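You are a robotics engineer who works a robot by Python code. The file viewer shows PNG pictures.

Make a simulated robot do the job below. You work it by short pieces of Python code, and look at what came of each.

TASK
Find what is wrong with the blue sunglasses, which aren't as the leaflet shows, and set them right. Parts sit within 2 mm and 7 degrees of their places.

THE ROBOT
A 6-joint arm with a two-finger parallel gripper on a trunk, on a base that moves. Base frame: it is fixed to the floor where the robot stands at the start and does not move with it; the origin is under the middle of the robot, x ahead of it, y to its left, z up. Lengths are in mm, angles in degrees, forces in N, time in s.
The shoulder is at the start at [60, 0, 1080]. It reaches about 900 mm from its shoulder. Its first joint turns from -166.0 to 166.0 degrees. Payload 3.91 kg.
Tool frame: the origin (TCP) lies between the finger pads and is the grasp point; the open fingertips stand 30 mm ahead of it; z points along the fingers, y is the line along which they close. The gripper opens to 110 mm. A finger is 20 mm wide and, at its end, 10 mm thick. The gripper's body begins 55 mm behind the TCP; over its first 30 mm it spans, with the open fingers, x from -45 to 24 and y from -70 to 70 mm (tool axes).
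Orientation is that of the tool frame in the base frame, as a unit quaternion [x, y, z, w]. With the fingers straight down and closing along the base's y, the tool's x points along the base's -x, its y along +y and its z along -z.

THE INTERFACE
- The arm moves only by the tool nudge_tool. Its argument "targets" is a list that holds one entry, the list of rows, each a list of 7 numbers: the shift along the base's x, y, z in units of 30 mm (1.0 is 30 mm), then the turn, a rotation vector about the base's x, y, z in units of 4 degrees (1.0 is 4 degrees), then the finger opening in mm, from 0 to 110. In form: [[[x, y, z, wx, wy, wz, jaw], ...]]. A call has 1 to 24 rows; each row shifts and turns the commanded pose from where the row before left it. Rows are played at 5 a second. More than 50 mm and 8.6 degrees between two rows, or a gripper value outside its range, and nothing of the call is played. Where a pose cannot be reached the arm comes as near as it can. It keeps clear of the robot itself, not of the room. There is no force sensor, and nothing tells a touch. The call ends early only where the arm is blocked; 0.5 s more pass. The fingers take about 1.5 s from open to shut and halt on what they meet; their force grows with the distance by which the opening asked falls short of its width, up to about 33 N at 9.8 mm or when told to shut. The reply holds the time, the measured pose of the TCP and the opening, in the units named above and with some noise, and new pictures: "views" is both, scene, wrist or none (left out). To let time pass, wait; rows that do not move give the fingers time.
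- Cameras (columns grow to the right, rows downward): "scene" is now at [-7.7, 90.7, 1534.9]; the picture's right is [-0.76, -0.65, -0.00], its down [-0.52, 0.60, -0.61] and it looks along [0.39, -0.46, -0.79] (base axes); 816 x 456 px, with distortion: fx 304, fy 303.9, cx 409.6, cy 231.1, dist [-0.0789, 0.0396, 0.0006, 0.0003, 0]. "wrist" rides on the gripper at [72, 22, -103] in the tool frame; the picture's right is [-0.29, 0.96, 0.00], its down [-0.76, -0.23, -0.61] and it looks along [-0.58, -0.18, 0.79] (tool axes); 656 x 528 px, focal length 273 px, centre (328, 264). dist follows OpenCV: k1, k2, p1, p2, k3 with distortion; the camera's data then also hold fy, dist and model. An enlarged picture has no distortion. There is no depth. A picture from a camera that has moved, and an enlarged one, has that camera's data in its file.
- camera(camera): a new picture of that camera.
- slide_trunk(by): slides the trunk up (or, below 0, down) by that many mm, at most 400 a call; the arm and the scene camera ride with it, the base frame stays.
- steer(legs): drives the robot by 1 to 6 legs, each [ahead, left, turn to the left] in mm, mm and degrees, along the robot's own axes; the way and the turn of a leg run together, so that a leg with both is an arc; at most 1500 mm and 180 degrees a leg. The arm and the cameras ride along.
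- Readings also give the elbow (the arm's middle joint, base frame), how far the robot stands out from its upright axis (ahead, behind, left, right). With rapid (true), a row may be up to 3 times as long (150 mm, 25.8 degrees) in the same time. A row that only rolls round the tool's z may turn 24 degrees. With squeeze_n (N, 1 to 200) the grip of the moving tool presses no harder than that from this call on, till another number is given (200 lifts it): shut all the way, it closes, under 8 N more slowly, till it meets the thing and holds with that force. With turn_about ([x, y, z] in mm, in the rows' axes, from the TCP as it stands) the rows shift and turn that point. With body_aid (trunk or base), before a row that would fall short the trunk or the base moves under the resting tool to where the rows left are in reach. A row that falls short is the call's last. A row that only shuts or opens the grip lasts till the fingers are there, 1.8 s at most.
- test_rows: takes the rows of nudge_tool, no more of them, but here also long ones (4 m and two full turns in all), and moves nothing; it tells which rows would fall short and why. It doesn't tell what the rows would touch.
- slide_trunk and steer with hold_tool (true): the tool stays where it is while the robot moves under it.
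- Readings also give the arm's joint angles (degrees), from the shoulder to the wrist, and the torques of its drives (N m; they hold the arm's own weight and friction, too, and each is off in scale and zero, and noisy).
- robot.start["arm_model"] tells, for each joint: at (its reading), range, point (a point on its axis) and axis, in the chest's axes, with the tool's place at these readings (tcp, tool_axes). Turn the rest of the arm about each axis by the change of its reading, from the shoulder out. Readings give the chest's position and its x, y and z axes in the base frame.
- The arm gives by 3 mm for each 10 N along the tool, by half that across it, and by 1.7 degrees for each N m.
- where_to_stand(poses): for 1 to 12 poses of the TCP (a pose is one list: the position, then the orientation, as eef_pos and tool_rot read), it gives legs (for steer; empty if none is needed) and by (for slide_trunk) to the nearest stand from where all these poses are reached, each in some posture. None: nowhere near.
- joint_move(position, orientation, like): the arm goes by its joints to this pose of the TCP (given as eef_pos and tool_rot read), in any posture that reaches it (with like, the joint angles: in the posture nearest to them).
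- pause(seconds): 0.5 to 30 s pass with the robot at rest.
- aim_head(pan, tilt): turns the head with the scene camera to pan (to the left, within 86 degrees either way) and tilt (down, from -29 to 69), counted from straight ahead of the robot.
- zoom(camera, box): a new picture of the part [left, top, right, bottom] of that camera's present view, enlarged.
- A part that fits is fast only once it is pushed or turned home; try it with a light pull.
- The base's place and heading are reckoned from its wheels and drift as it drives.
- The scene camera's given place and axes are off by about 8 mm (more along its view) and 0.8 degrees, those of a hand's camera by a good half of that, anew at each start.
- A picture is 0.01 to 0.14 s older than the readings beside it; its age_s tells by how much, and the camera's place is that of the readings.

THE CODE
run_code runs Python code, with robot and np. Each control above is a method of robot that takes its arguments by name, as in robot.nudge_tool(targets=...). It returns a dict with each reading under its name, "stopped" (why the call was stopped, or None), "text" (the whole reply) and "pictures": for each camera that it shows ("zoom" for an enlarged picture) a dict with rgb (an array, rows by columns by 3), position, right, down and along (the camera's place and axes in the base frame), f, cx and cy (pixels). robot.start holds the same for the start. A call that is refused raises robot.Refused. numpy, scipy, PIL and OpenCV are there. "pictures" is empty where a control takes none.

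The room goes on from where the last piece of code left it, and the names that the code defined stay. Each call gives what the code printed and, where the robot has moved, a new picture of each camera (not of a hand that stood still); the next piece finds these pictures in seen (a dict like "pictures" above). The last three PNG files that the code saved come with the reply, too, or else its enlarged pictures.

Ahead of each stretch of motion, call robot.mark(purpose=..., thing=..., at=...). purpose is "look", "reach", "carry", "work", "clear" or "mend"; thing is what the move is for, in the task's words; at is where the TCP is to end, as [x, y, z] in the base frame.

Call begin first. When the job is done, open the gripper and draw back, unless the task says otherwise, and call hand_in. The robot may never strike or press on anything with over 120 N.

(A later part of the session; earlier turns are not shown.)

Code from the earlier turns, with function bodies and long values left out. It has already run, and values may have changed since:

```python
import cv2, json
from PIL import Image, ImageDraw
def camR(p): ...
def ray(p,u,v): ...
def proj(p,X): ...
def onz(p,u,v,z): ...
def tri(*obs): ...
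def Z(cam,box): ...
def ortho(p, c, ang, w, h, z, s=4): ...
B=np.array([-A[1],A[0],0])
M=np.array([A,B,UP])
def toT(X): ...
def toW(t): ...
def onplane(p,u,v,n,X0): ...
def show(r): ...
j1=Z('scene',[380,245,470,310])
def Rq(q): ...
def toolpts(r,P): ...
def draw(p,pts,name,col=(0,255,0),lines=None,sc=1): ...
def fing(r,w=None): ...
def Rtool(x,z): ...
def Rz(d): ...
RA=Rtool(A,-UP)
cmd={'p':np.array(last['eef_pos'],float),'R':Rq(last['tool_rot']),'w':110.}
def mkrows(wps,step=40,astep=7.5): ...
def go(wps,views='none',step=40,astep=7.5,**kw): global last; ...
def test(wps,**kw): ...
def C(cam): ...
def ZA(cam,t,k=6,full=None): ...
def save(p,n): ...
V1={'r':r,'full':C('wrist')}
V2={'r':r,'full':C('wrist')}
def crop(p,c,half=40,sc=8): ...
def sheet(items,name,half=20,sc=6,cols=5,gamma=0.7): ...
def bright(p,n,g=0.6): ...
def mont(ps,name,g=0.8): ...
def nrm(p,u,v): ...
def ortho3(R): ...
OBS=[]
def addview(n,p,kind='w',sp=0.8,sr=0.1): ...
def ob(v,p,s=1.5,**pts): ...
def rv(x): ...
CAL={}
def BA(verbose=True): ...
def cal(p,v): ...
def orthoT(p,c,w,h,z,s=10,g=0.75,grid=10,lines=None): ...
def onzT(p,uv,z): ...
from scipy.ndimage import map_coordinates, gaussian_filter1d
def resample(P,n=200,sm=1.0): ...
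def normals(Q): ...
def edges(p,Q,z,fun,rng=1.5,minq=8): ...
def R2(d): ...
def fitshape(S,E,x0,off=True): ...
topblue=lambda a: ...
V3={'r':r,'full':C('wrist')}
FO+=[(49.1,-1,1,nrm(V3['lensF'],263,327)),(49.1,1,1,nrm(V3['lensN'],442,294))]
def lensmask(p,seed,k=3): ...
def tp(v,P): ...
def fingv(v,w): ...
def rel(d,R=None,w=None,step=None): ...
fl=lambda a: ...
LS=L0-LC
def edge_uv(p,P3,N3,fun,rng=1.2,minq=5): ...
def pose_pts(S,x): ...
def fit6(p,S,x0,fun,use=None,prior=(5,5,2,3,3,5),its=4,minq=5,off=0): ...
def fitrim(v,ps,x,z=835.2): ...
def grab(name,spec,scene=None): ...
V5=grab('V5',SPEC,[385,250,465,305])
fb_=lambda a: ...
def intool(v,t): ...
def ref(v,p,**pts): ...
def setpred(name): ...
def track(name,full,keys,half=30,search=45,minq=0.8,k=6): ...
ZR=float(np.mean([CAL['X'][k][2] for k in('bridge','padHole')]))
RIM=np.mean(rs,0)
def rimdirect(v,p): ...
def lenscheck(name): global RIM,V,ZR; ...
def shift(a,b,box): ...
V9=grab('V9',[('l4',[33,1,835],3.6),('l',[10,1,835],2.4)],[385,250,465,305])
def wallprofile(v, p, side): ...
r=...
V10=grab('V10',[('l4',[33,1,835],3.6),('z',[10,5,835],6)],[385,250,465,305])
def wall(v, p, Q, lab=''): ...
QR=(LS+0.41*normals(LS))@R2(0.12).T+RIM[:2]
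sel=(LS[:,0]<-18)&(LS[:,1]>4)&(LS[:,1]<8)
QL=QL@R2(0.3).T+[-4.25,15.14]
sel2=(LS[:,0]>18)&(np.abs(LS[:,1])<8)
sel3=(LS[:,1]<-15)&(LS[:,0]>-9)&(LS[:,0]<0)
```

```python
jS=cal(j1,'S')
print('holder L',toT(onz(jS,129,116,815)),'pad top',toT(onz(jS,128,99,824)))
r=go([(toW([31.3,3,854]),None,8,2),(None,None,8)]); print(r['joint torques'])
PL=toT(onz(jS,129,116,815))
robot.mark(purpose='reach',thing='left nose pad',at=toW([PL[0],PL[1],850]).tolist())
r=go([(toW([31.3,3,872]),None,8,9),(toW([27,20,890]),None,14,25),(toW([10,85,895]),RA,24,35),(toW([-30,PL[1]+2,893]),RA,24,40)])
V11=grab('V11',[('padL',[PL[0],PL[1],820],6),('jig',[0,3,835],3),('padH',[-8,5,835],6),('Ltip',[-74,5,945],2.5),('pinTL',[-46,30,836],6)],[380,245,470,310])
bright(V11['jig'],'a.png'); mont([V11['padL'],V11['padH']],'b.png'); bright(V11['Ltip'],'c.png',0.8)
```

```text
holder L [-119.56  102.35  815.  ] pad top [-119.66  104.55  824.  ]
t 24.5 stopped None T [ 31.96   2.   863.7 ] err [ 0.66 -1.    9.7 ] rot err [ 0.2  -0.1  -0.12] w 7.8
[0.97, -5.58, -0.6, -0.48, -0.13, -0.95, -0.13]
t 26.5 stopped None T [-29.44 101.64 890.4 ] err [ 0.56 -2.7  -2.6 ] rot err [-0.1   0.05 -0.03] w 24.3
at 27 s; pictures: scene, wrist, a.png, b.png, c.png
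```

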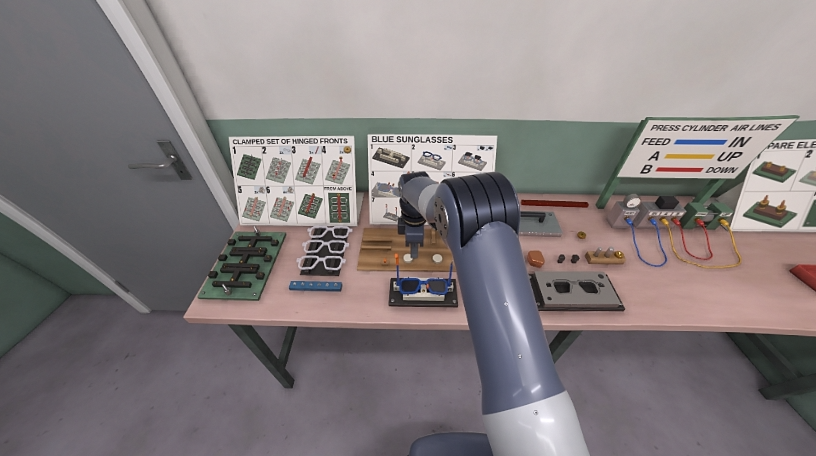

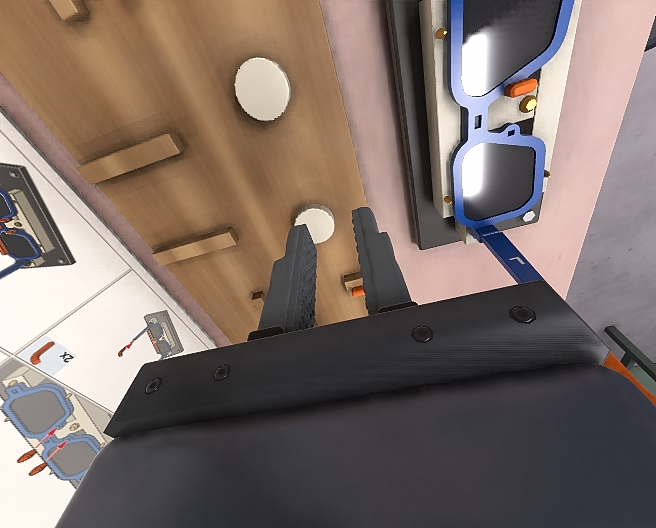

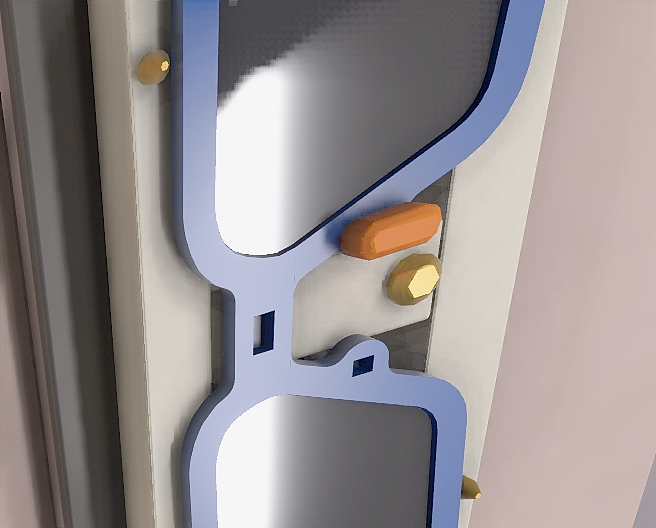

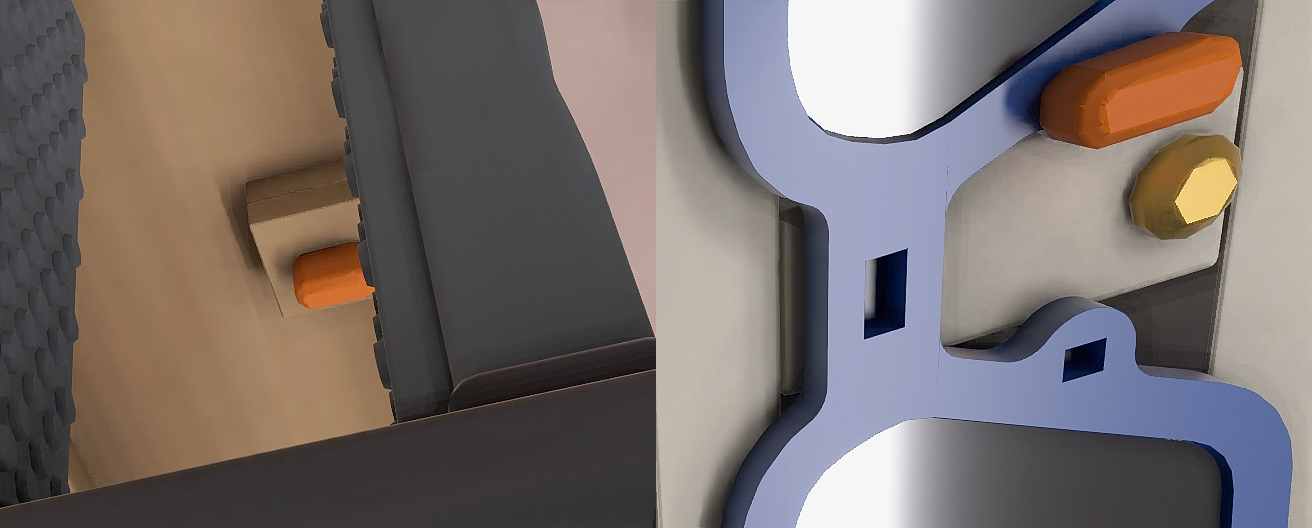

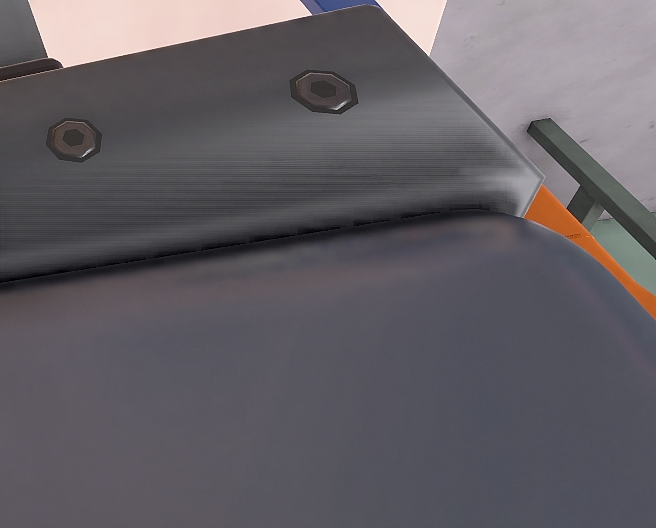

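```python
OBS[:]=[o for o in OBS if not(o[0] in('V8',) and o[1] in('bridge','padHole'))]
ob('V11',V11['jig'],pinTR=(165,66),pinBL=(478,496)); ob('V11',V11['padH'],brass=(550,190),bridge2=(230,294),padHole2=(429,360))
ob('V11',V11['padL'],k1=(249,222),k4=(285,317))
ob('V9',V9['z'],bridge2=(307,438.5),padHole2=(489,467.5))
V11['ped']=ZA('wrist',[40,118,817],3,V11['full']); V11['boltL']=ZA('wrist',[-89,-31,812],6,V11['full'])
r=go([(toW([-85,104,885]),None,24,35),(toW([-119.6,104.3,872]),None,22,25),(toW([-119.6,104.3,863]),None,22,9)])
V12=grab('V12',[('padL',[-119.6,103.5,820],6),('jig',[-45,3,835],2.5),('padH',[-8,5,835],6),('pinTL',[-46,30,836],6),('boltL',[-89,-31,812],6)],[365,235,425,280])
mont([V12['padL'],V12['jig']],'a.png'); mont([V11['pinTL'],V11['boltL']],'b.png'); mont([V12['pinTL'],V12['boltL']],'c.png')
```

```text
t 28.0 stopped None T [-119.86  102.07  862.4 ] err [-0.26 -2.23 -0.6 ] rot err [-0.2  -0.16 -0.03] w 21.9
at 28 s; pictures: scene, wrist, a.png, b.png, c.png
```

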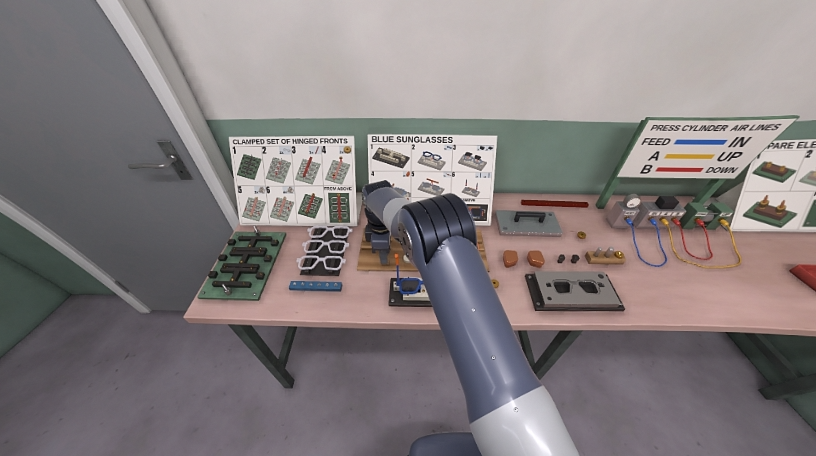

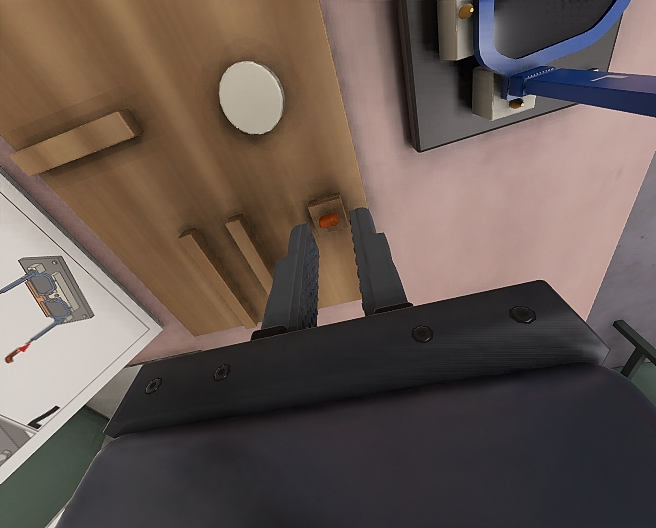

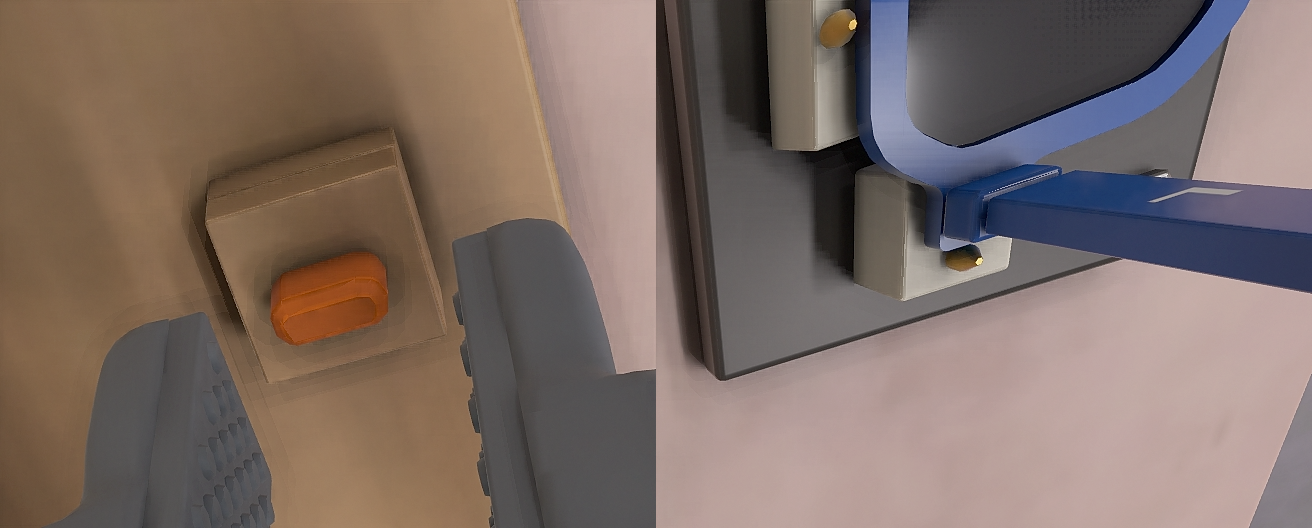

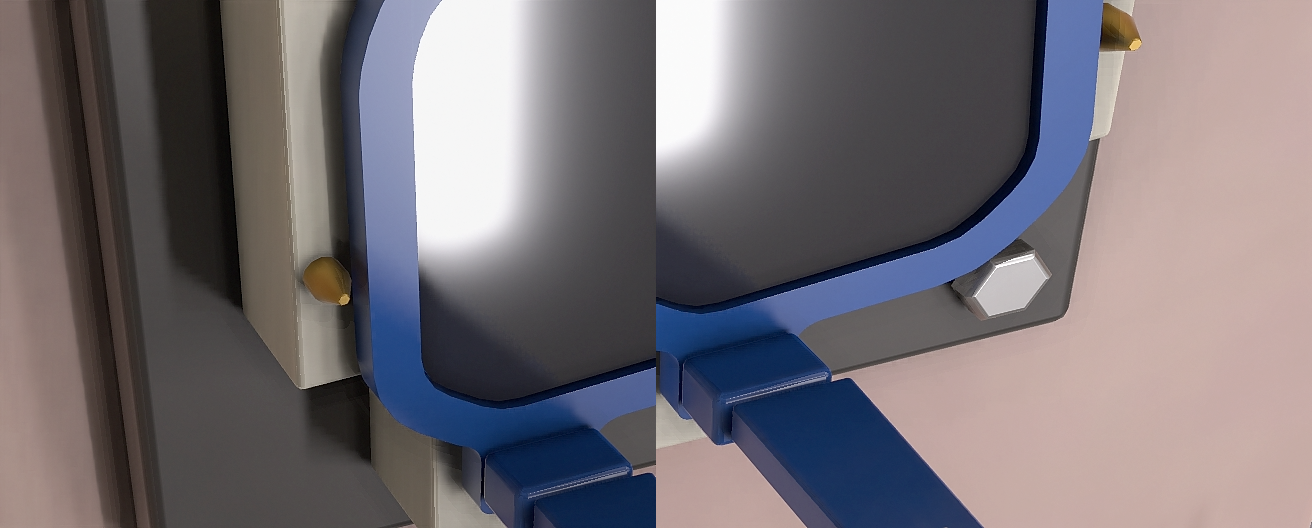

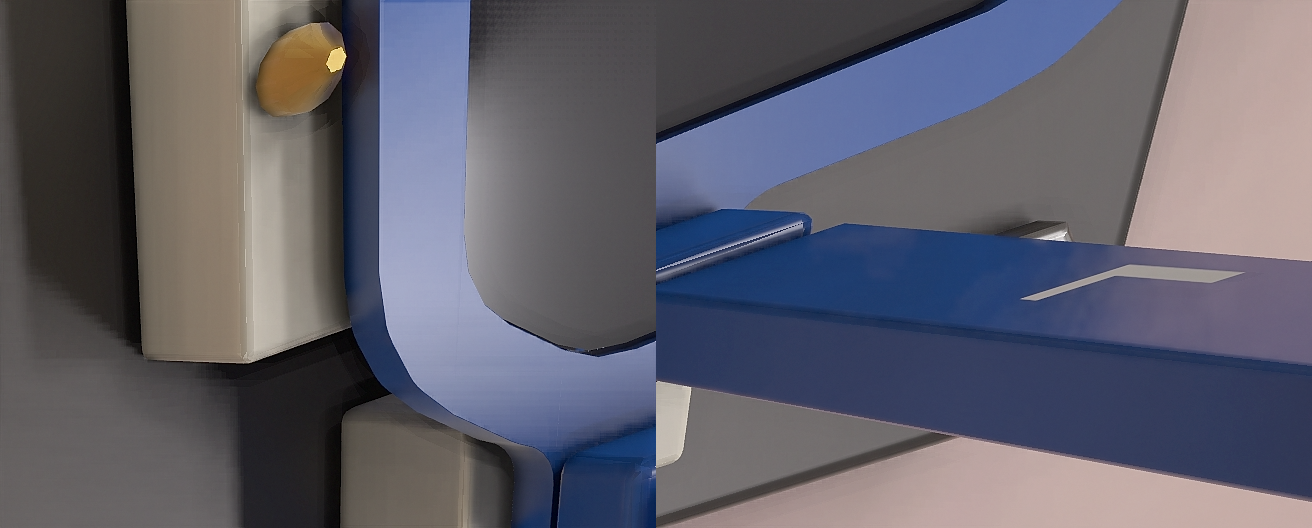

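```python
ob('V11',V11['pinTL'],pinTL=(344,299)); ob('V11',V11['boltL'],boltL=(353,286),pinBL=(479,44))
ob('V12',V12['pinTL'],pinTL=(336,59)); ob('V12',V12['padL'],s=2,k1=(206,222),k2=(399,163),k3=(446,335),k4=(268,382))
ob('S',j1,k4=(107,96),k1=(152,96),k2=(150,136),k3=(105,135))
ob('V11',V11['padH'],s=2.5,padRtop=(515,95)); ob('V2',V2['padH'],s=2.5,padRtop=(332,207)); ob('V5',V5['padH'],s=2.5,padRtop=(379,222))
ob('V12',V12['padL'],s=2.5,padLtop=(332,318)); ob('S',j1,s=2,padLtop=(127.5,102))
FO+=[(21.9,-1,1,nrm(V12['padL'],204,312)),(21.9,1,1,nrm(V12['padL'],453,241))]
BA()
def padmodel(c,yaw=0,L=11.6,Wd=4.8,H=8.0,peg=True):
    # c: centre of the underside (bench axes)
    def ring(l,w,z,ch): 
        P=np.array([[w/2-ch,l/2],[w/2,l/2-ch],[w/2,-l/2+ch],[w/2-ch,-l/2],[-w/2+ch,-l/2],[-w/2,-l/2+ch],[-w/2,l/2-ch],[-w/2+ch,l/2],[w/2-ch,l/2]])
        return toW(np.c_[P@R2(yaw).T,np.full(9,z)]+c)
    return [ring(L,Wd,0,1.3),ring(L,Wd,H-1.2,1.3),ring(L-2.4,Wd-2.4,H,0.6)]
def drawm(items,name,sc=1,g=0.7):
    ims=[]
    for p,lines in items:
        im=Image.fromarray((255*(p['rgb']/255.)**g).astype(np.uint8)); im=im.resize((im.width*sc,im.height*sc),Image.BICUBIC); d=ImageDraw.Draw(im)
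        for L in lines: d.line([tuple(x) for x in (proj(p,L)+0.5)*sc-0.5],fill=(0,255,0),width=1)
        ims.append(np.array(im))
    Image.fromarray(np.hstack(ims)).save(name)
X=CAL['X']; tR=toT(X['padRtop']); tL=toT(X['padLtop']); zr=toT(X['bridge'])[2]; zk=np.mean([X[k][2] for k in('k1','k2','k3','k4')]); H=tR[2]-zr; print(H,zk,tL)
drawm([(cal(V11['padH'],'V11'),padmodel([tR[0],tR[1],zr],H=H)),(cal(V12['padL'],'V12'),padmodel([tL[0],tL[1],tL[2]-H],H=H))],'a.png')
```

```text
dt [ 4.23 -1.57  1.4 ] [0.52 0.44 0.58] dr [ 0.1   0.03 -0.37] [0.18 0.15 0.11] hx,dy [9.69 0.75] cost 63.78564917151647
V1 [-0.32 -0.53 -0.31] [-0.04  0.   -0.02] [130.62  19.57 990.46]
V2 [-0.51  0.17 -0.32] [ 0.01  0.04 -0.05] [ 55.21 109.32 916.09]
W0 [1.15 0.7  1.41] [-0.01  0.05 -0.27] [ 310.04 -155.66 1135.45]
S [ -1.43   8.17 -13.66] [0.45 0.02 0.76] 
V3 [0.46 0.4  0.02] [ 0.02  0.   -0.  ] [ 41.51 128.83 855.14]
V4 [-0.21  1.04  0.17] [-0.   -0.01 -0.08] [ 42.06 128.41 847.5 ]
V5 [-0.5  -0.09 -0.84] [ 0.01 -0.02 -0.01] [ 25.17   2.1  868.45]
V6 [ 0.83 -0.04  1.27] [-0.04  0.04  0.02] [ 22.69   4.34 866.89]
V7 [-0.66  0.19  0.05] [ 0.09  0.04 -0.06] [ 22.72   3.85 866.59]
V8 [-0.03 -0.66  0.46] [-0.04 -0.09  0.24] [ 23.92   2.37 866.71]
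V9 [ 0.3  -0.95 -1.06] [ 0.04 -0.04  0.05] [ 24.28   2.43 871.86]
V10 [0.6  0.94 0.28] [-0.05  0.02 -0.09] [ 31.95   2.53 865.5 ]
V11 [0.15 0.45 1.02] [0.   0.03 0.02] [-29.99 102.55 891.19]
V12 [-0.07 -1.02 -0.64] [-0.01  0.01  0.03] [-119.03  102.74  862.44]
big [(('F', 109.9, 1, -1), [-0.3, -3.8]), (('F', 70, -1, -1), [0.4, 2.3]), (('V1', 'pl2'), [-2.1, -0.5]), (('W0', 'brass'), [1.0, 2.2]), (('V5', 'brass'), [0.2, -2.1]), (('V7', 'boltR'), [0.3, 2.5]), (('V8', 'boltR'), [-0.4, -2.5]), (('V8', 'pinR'), [0.3, 2.5])]
pinTR [ 37.96  30.57 837.05]; pinR [ 74.18   9.77 837.91]; padHole [-15.14  -1.72 835.2 ]; brass [ -4.32 -11.36 833.57]; pl1 [ 68.12  11.74 847.56]; pl2 [ 68.29   5.86 847.8 ]; pl3 [ 67.93   5.81 865.28]; pl4 [ 68.09  11.6  865.45]; pinBL [-46.21 -24.92 836.55]; pinTL [-45.9   31.07 836.94]; boltL [-88.4  -31.17 813.28]; wire [ 65.29   9.61 938.75]; hh [111.26 103.84 815.16]; h1 [121.06 113.68 814.08]; h2 [121.13  94.04 815.  ]; h3 [101.46  94.15 814.84]; h4 [101.6  113.66 815.18]; boltR [ 79.74 -32.19 814.18]; bridge [ -4.27  15.43 835.26]; bridge2 [ -4.19  14.95 834.73]; padHole2 [-15.21  -2.31 834.52]; k1 [-109.44  115.21  813.11]; k4 [-128.84  114.95  813.89]; k2 [-109.89   95.06  811.46]; k3 [-129.96   95.51  811.78]; padRtop [  6.85  -1.96 843.38]; padLtop [-119.14  105.01  821.76]; 
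8.111841530680863 812.5609452154538 [-119.14  105.01  821.76]
at 28 s; pictures: a.png
```

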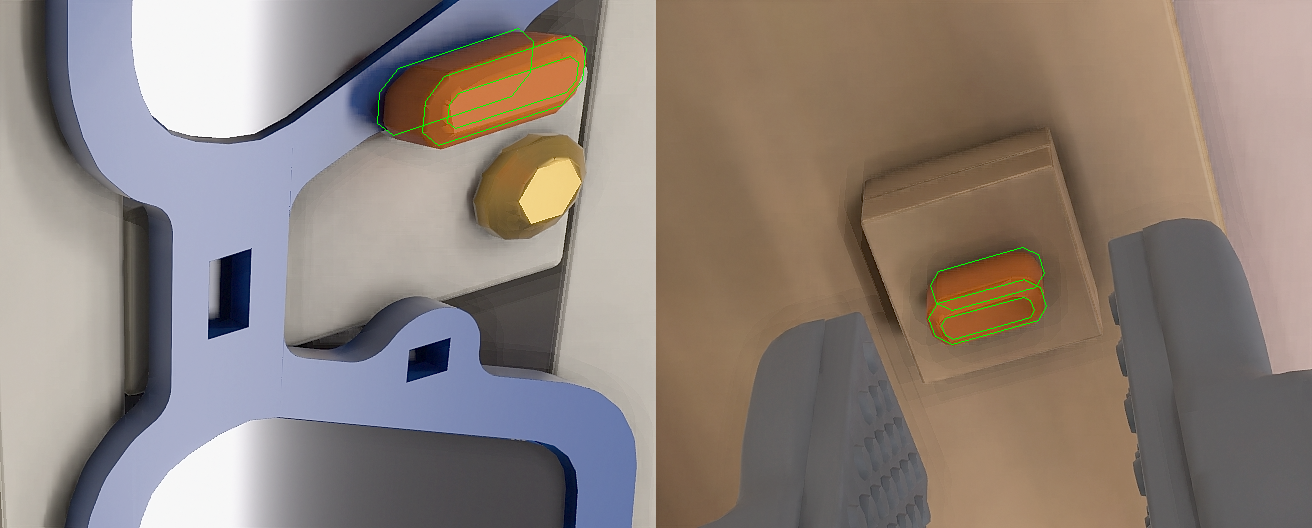

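```python
robot.mark(purpose='reach',thing='left nose pad',at=toW([-119.1,105,847.3]).tolist())
r=go([rel([0,2.2,-7],w=19),(cmd['p']+np.array([0,2.2,-15.1])@M,None,19,5)])
r=go([(None,None,0)],squeeze_n=15)
V13=grab('V13',[('padL',[-119.6,103.5,820],6),('pinTL',[-46,30,836],6)],[365,235,425,280])
mont([V13['padL'],V13['pinTL']],'a.png',0.65); bright(V13['s'],'b.png')
```

```text
t 28.9 stopped None T [-120.25  103.81  847.1 ] err [-0.65 -2.69 -0.8 ] rot err [ 0.26  0.01 -0.03] w 18.9
t 29.9 stopped None T [-119.51  103.39  848.6 ] err [ 0.09 -3.11  0.7 ] rot err [ 0.06 -0.41 -0.13] w 10.9
at 30 s; pictures: scene, wrist, a.png, b.png
```

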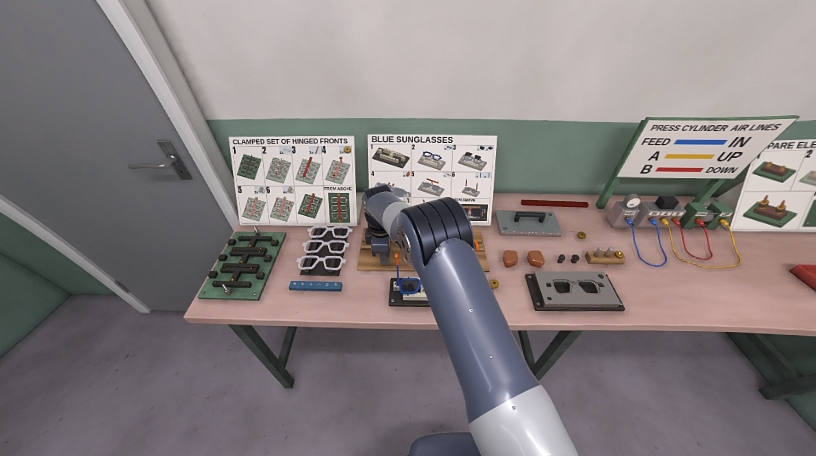

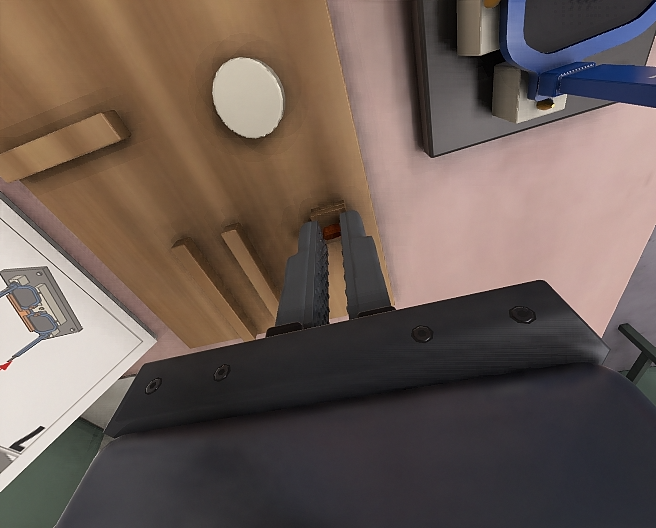

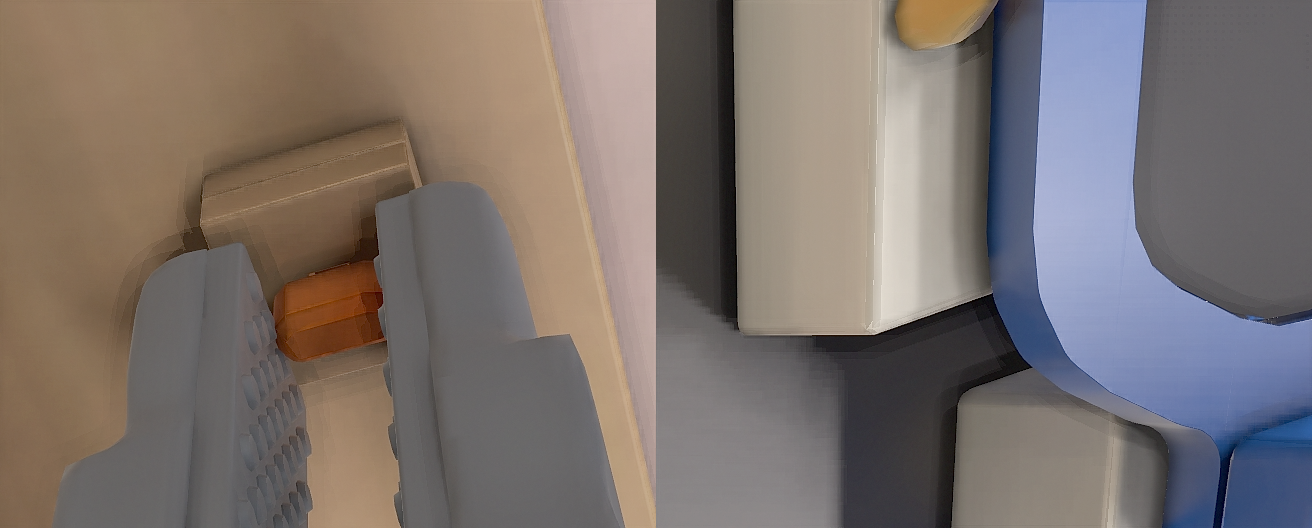

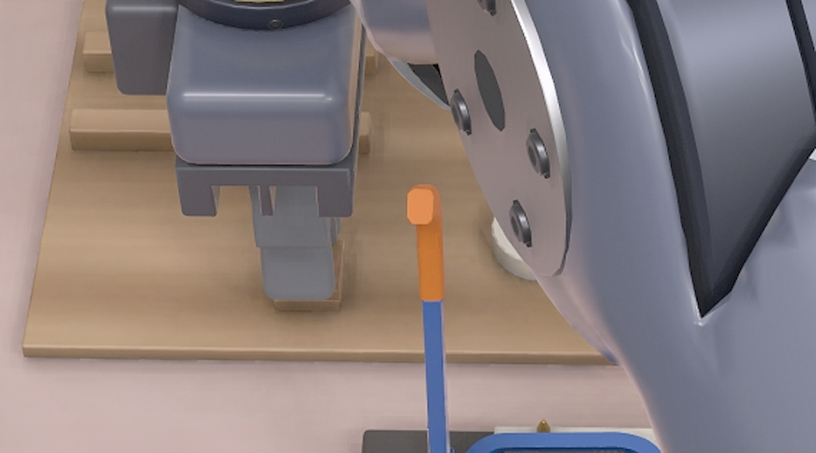

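```python
sS=cal(V5['s'],'S'); t5=toT(CAL['P']['V5'][2]); print(t5)
for n,uv,bs in [('housing low corner',(768,135),(-45,-30,-15)),('housing left corner',(719,72),(-35,-20,-5)),('bracket low edge',(720,66),(-25,-10)),('bracket root',(620,30),(-15,0)),('box low left',(351,152),(-20,-10,0)),('ring left',(392,20),(2,)),('ring right',(612,20),(2,))]:
    print(n,[ (toT(onplane(sS,*uv,B,toW([0,b,0])))-t5).round(1).tolist() for b in bs])
for n,uv in dict(LtipInner=(220,80),LtipOuter=(202,90),Lend=(207,70)).items(): print(n,toT(onplane(cal(j1,'S'),*uv,B,toW([0,9,0]))))
print(toT(V13['full']['position']),toT(V12['full']['position']))
```

```text
[ 25.17   2.1  868.45]
housing low corner [[71.6, -47.1, 111.9], [76.1, -32.1, 93.2], [80.5, -17.1, 74.6]]
housing left corner [[57.0, -37.1, 127.4], [60.8, -22.1, 109.6], [64.7, -7.1, 91.9]]
bracket low edge [[59.5, -27.1, 118.2], [63.4, -12.1, 100.6]]
bracket root [[31.3, -17.1, 122.0], [34.2, -2.1, 104.9]]
box low left [[-45.6, -22.1, 70.5], [-45.3, -12.1, 57.8], [-45.0, -2.1, 45.2]]
ring left [[-33.9, -0.1, 106.1]]
ring right [[31.7, -0.1, 107.1]]
LtipInner [-71.26   9.   949.76]
LtipOuter [-78.01   9.   944.05]
Lend [-75.83   9.   955.24]
[-49.34  83.8  952.1 ] [-47.06  82.44 966.7 ]
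at 30 s; pictures: none, as the robot has not moved
```

```python
robot.mark(purpose='carry',thing='left nose pad',at=toW([-15.2,-2.2,868.5]).tolist())
c0=toT(cmd['p'])
r=go([(toW(c0+[0,0,9]),None,None,4.5),(toW(c0+[8,0,25]),None,None,20),(toW([-45,104,884]),None,None,38),(toW([-18,92,886]),None,None,30),(toW([-14,60,886]),None,None,35),(toW([-15,8,885]),None,None,30),(toW([-15.6,-1.8,881]),None,None,12),(toW([-15.6,-1.8,877]),None,None,5)])
V14=grab('V14',[('padH',[-12,0,838],6),('jig',[20,0,835],2.2),('pinTR',[38,30,837],6),('boltR',[80,-32,814],6),('pinBR',[38,-25,837],6)],[400,265,450,300])
mont([V14['padH'],V14['jig']],'a.png',0.65); mont([V14['pinTR'],V14['boltR']],'b.png'); bright(V14['s'],'c.png')
```

```text
t 32.6 stopped None T [-15.2   -3.53 877.1 ] err [ 0.4  -1.73  0.1 ] rot err [ 0.11 -0.31 -0.13] w 10.9
at 33 s; pictures: scene, wrist, a.png, b.png, c.png
```

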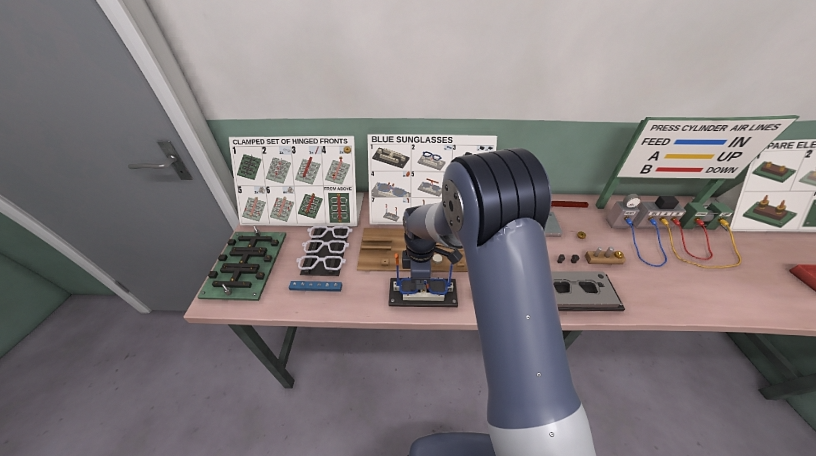

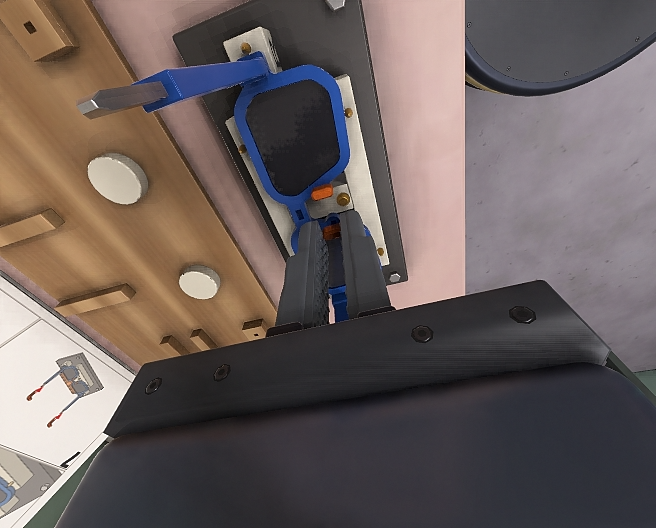

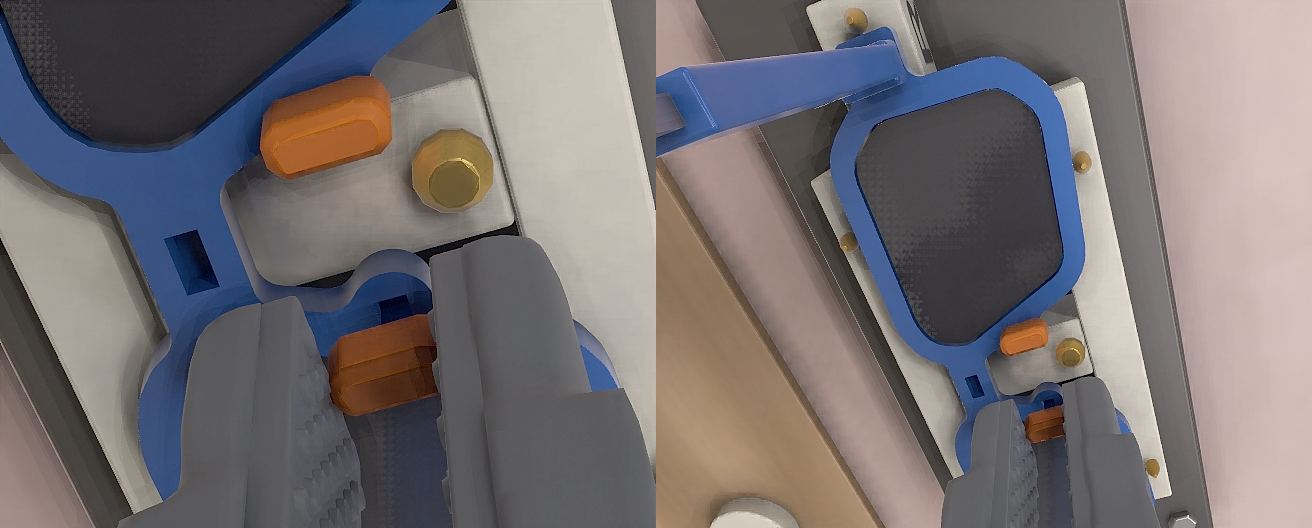

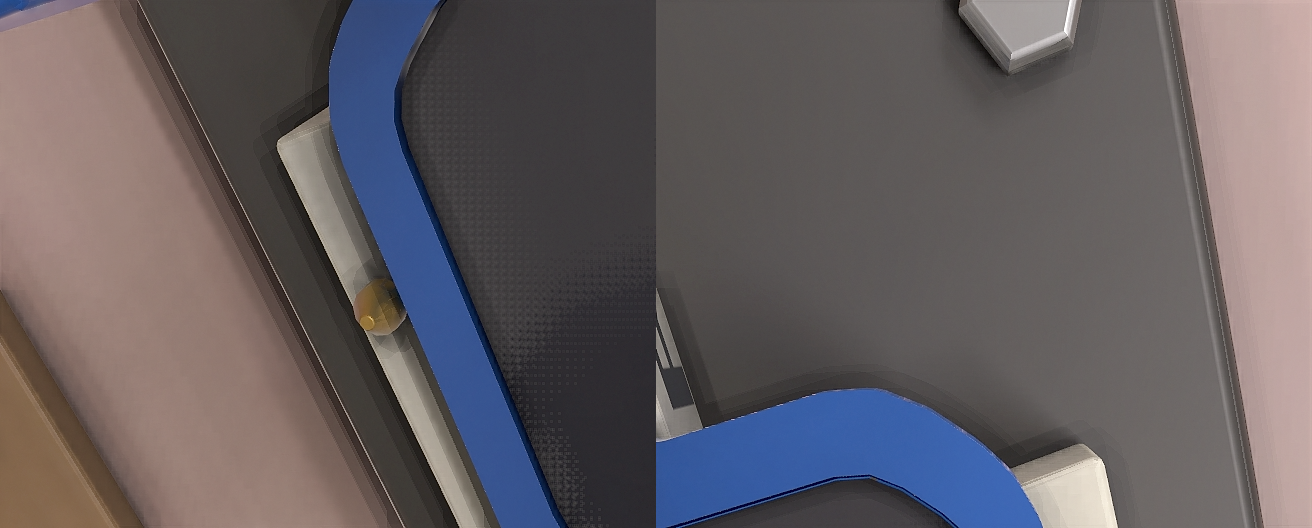

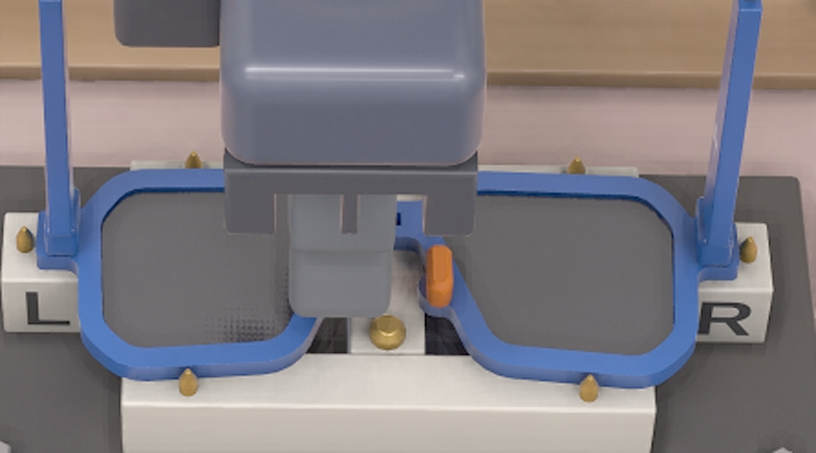

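```python
V14['pinR']=ZA('wrist',[74,10,837],6,V14['full']); V14['pinBL']=ZA('wrist',[-60,-27,830],6,V14['full']); V14['hh']=ZA('wrist',[111,104,815],6,V14['full']); V14['wire']=ZA('wrist',[65,9.6,935],5,V14['full'])
def big(p,box,sc,g=0.55):
    a=p['rgb'][box[1]:box[3],box[0]:box[2]]; a=cv2.resize(a,None,fx=sc,fy=sc,interpolation=cv2.INTER_CUBIC); return (255*(a/255.)**g).astype(np.uint8)
Image.fromarray(np.hstack([big(V14['padH'],(300,270,460,430),4),big(V13['padL'],(245,215,405,375),4)])).save('a.png')
mont([V14['pinR'],V14['pinBL']],'b.png'); mont([V14['pinBR'],V14['wire']],'c.png')
```

```text
at 33 s; pictures: a.png, b.png, c.png
```

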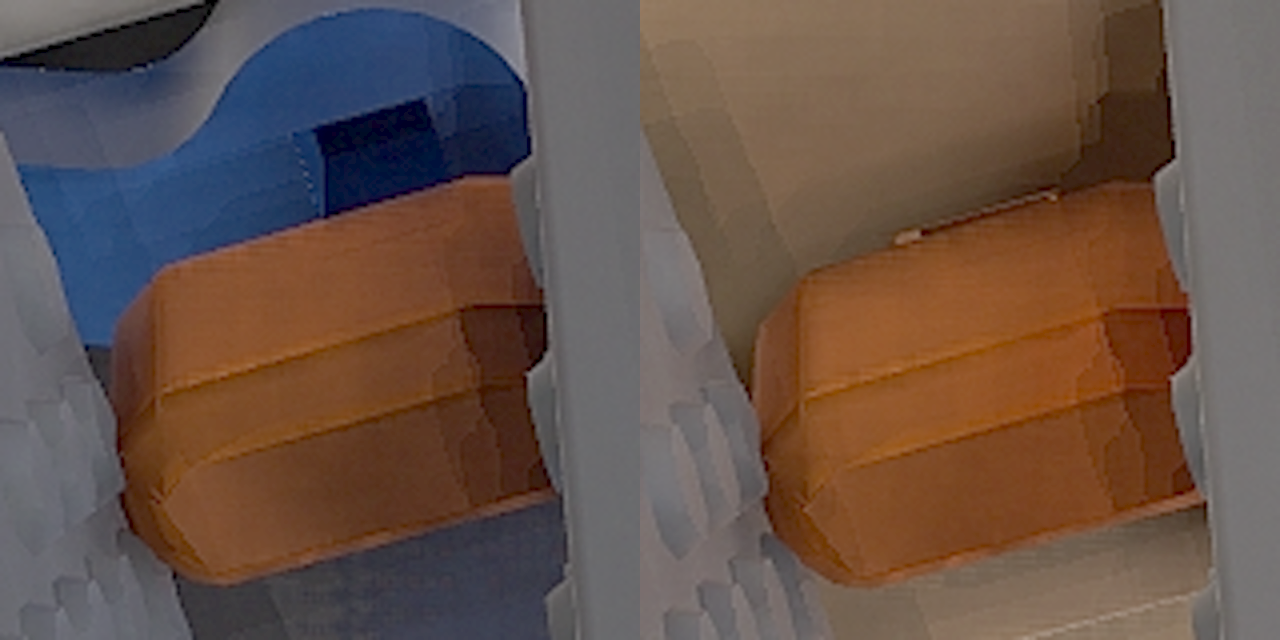

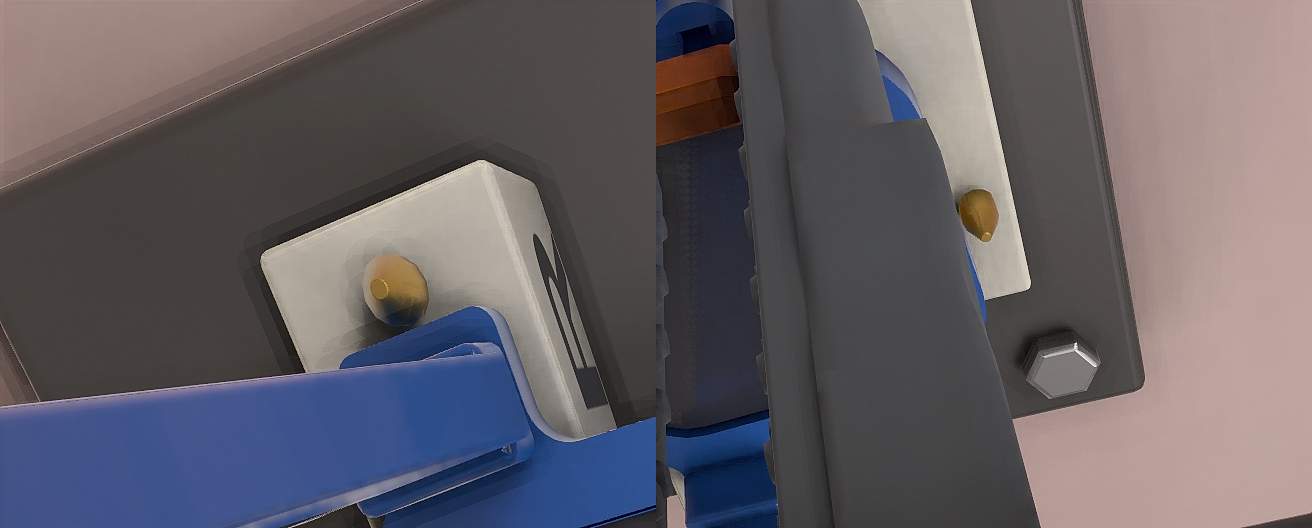

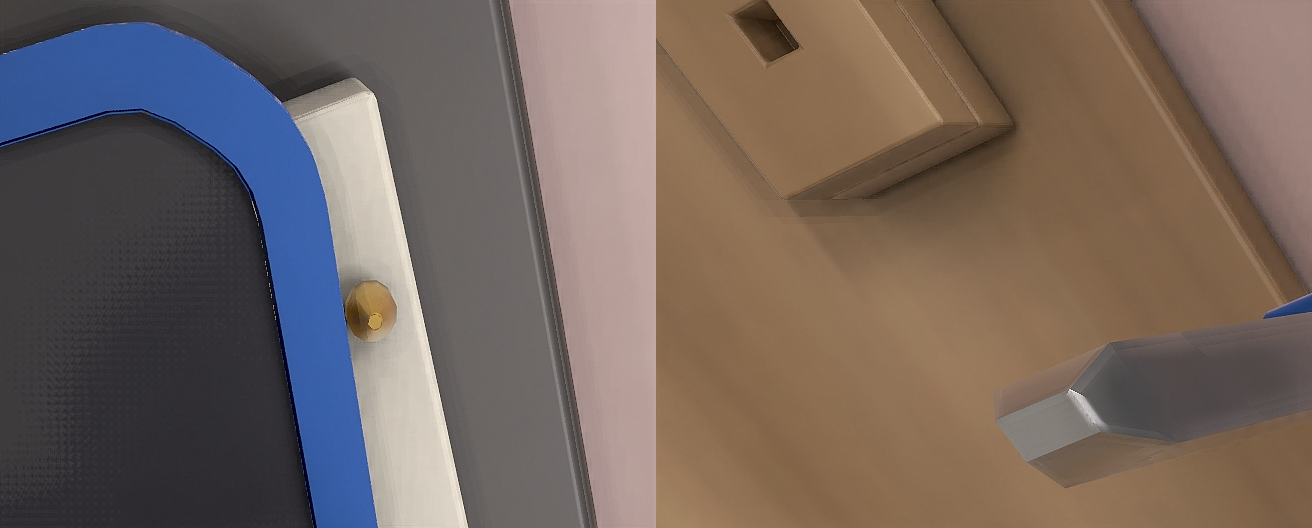

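```python
ob('V14',V14['pinR'],pinR=(379,288)); ob('V14',V14['pinBL'],pinBL=(330,237),boltL=(407,372)); ob('V14',V14['pinBR'],pinBR=(375,321)); ob('V14',V14['pinTR'],pinTR=(367,323))
ob('V14',V14['wire'],hh=(108,31)); ob('V14',V14['padH'],bridge2=(191.5,262),brass=(454,183)); ob('V14',V14['padH'],s=2.5,padRtop=(327,148))
ob('V13',V13['padL'],s=2,k1=(201,225),k2=(409,164))
BA()
q=Z('scene',[368,168,412,198]); bright(q,'a.png',0.9)
a=V11['full']['rgb'][430:500,0:90]; Image.fromarray(cv2.resize(a,None,fx=9,fy=9,interpolation=cv2.INTER_CUBIC)).save('b.png')
def padmodel(c,yaw=0,L=11.8,Wd=5.4,H=8.1):
    def ring(l,w,z,ch): 
        P=np.array([[w/2-ch,l/2],[w/2,l/2-ch],[w/2,-l/2+ch],[w/2-ch,-l/2],[-w/2+ch,-l/2],[-w/2,-l/2+ch],[-w/2,l/2-ch],[-w/2+ch,l/2],[w/2-ch,l/2]])
        return toW(np.c_[P@R2(yaw).T,np.full(9,z)]+c)
    return [ring(L,Wd,1.2,1.6),ring(L,Wd,H-1.2,1.6),ring(L-2.4,Wd-2.4,H,0.8)]
X=CAL['X']; tR=toT(X['padRtop']); tL=toT(X['padLtop'])
PH=intool('V13',tL-[0,0,8.1]); print('pad underside in tool',PH,'now',toT(tp('V14',PH)[0]))
hole=toT(X['padHole2']); sq=lambda c,a,b: toW(np.array(c)+np.array([[a,b,0],[a,-b,0],[-a,-b,0],[-a,b,0],[a,b,0]])/2)
drawm([(cal(V14['padH'],'V14'),padmodel(toT(tp('V14',PH)[0]))+padmodel(tR-[0,0,8.1])+[sq(hole,3,3)])],'c.png',2)
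```

```text
dt [ 4.32 -1.51  1.46] [0.5  0.42 0.58] dr [ 0.15  0.04 -0.37] [0.17 0.15 0.11] hx,dy [9.69 0.75] cost 69.09858753047521
V1 [-0.16 -0.57 -0.23] [-0.05  0.01 -0.  ] [130.78  19.52 990.54]
V2 [-0.5   0.23 -0.28] [ 0.01  0.05 -0.06] [ 55.22 109.37 916.13]
W0 [1.32 0.3  1.51] [-0.04  0.06 -0.27] [ 310.22 -156.06 1135.55]
S [ -0.97   6.79 -12.07] [0.46 0.07 0.78] 
V3 [ 0.41  0.49 -0.  ] [ 0.02 -0.   -0.02] [ 41.45 128.92 855.12]
V4 [-0.26  1.14  0.14] [-0.   -0.01 -0.09] [ 42.01 128.51 847.48]
V5 [-0.61 -0.16 -0.84] [ 0.01 -0.02 -0.02] [ 25.07   2.03 868.46]
V6 [ 0.7  -0.11  1.26] [-0.04  0.02  0.  ] [ 22.56   4.27 866.88]
V7 [-0.79  0.12  0.04] [ 0.09  0.02 -0.08] [ 22.59   3.78 866.58]
V8 [-0.14 -0.73  0.48] [-0.03 -0.09  0.23] [ 23.81   2.3  866.73]
V9 [ 0.21 -0.98 -0.98] [ 0.03 -0.03  0.03] [ 24.18   2.4  871.94]
V10 [0.51 0.87 0.28] [-0.04  0.03 -0.1 ] [ 31.87   2.46 865.5 ]
V11 [0.01 0.58 1.2 ] [0.   0.03 0.01] [-30.13 102.69 891.37]
V12 [-0.51 -0.82 -0.42] [-0.01  0.01  0.03] [-119.47  102.93  862.66]
V13 [ 0.84 -0.69 -0.34] [-0.   -0.01  0.  ] [-120.09  105.    848.05]
V14 [ 0.21  0.47 -0.09] [0.   0.01 0.1 ] [-14.72  -2.02 876.67]
big [(('F', 109.9, 1, -1), [-0.3, -3.8]), (('F', 70, -1, -1), [0.4, 2.3]), (('V1', 'pl2'), [-2.1, -0.4]), (('W0', 'brass'), [1.0, 2.4]), (('V7', 'boltR'), [0.3, 2.5]), (('V8', 'boltR'), [-0.5, -2.5]), (('V8', 'pinR'), [0.4, 2.7])]
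pinTR [ 37.76  30.53 836.76]; pinBR [ 37.77 -25.47 837.5 ]; pinR [ 73.92   9.86 837.11]; padHole [-15.42  -1.75 835.  ]; brass [ -4.58 -11.36 833.44]; pl1 [ 67.98  11.71 847.34]; pl2 [ 68.15   5.81 847.58]; pl3 [ 67.8    5.75 865.08]; pl4 [ 67.97  11.56 865.26]; pinBL [-46.72 -25.13 836.16]; pinTL [-46.36  31.07 836.66]; boltL [-89.03 -31.35 812.93]; wire [ 65.25   9.57 938.68]; hh [111.2  103.91 814.97]; h1 [121.   113.75 813.91]; h2 [121.06  94.1  814.8 ]; h3 [101.38  94.21 814.66]; h4 [101.53 113.74 815.02]; boltR [ 79.57 -32.28 813.88]; bridge [ -4.53  15.42 835.07]; bridge2 [ -4.36  15.08 834.79]; padHole2 [-15.5   -2.3  834.42]; k1 [-110.1   115.49  812.8 ]; k4 [-129.59  115.26  813.58]; k2 [-110.6    95.35  811.24]; k3 [-130.69   95.75  811.53]; padRtop [  6.42  -2.13 843.03]; padLtop [-119.83  105.28  821.53]; 
pad underside in tool [ 0.1  -0.24 34.63] now [-14.47  -1.77 842.04]
at 33 s; pictures: a.png, b.png, c.png
```

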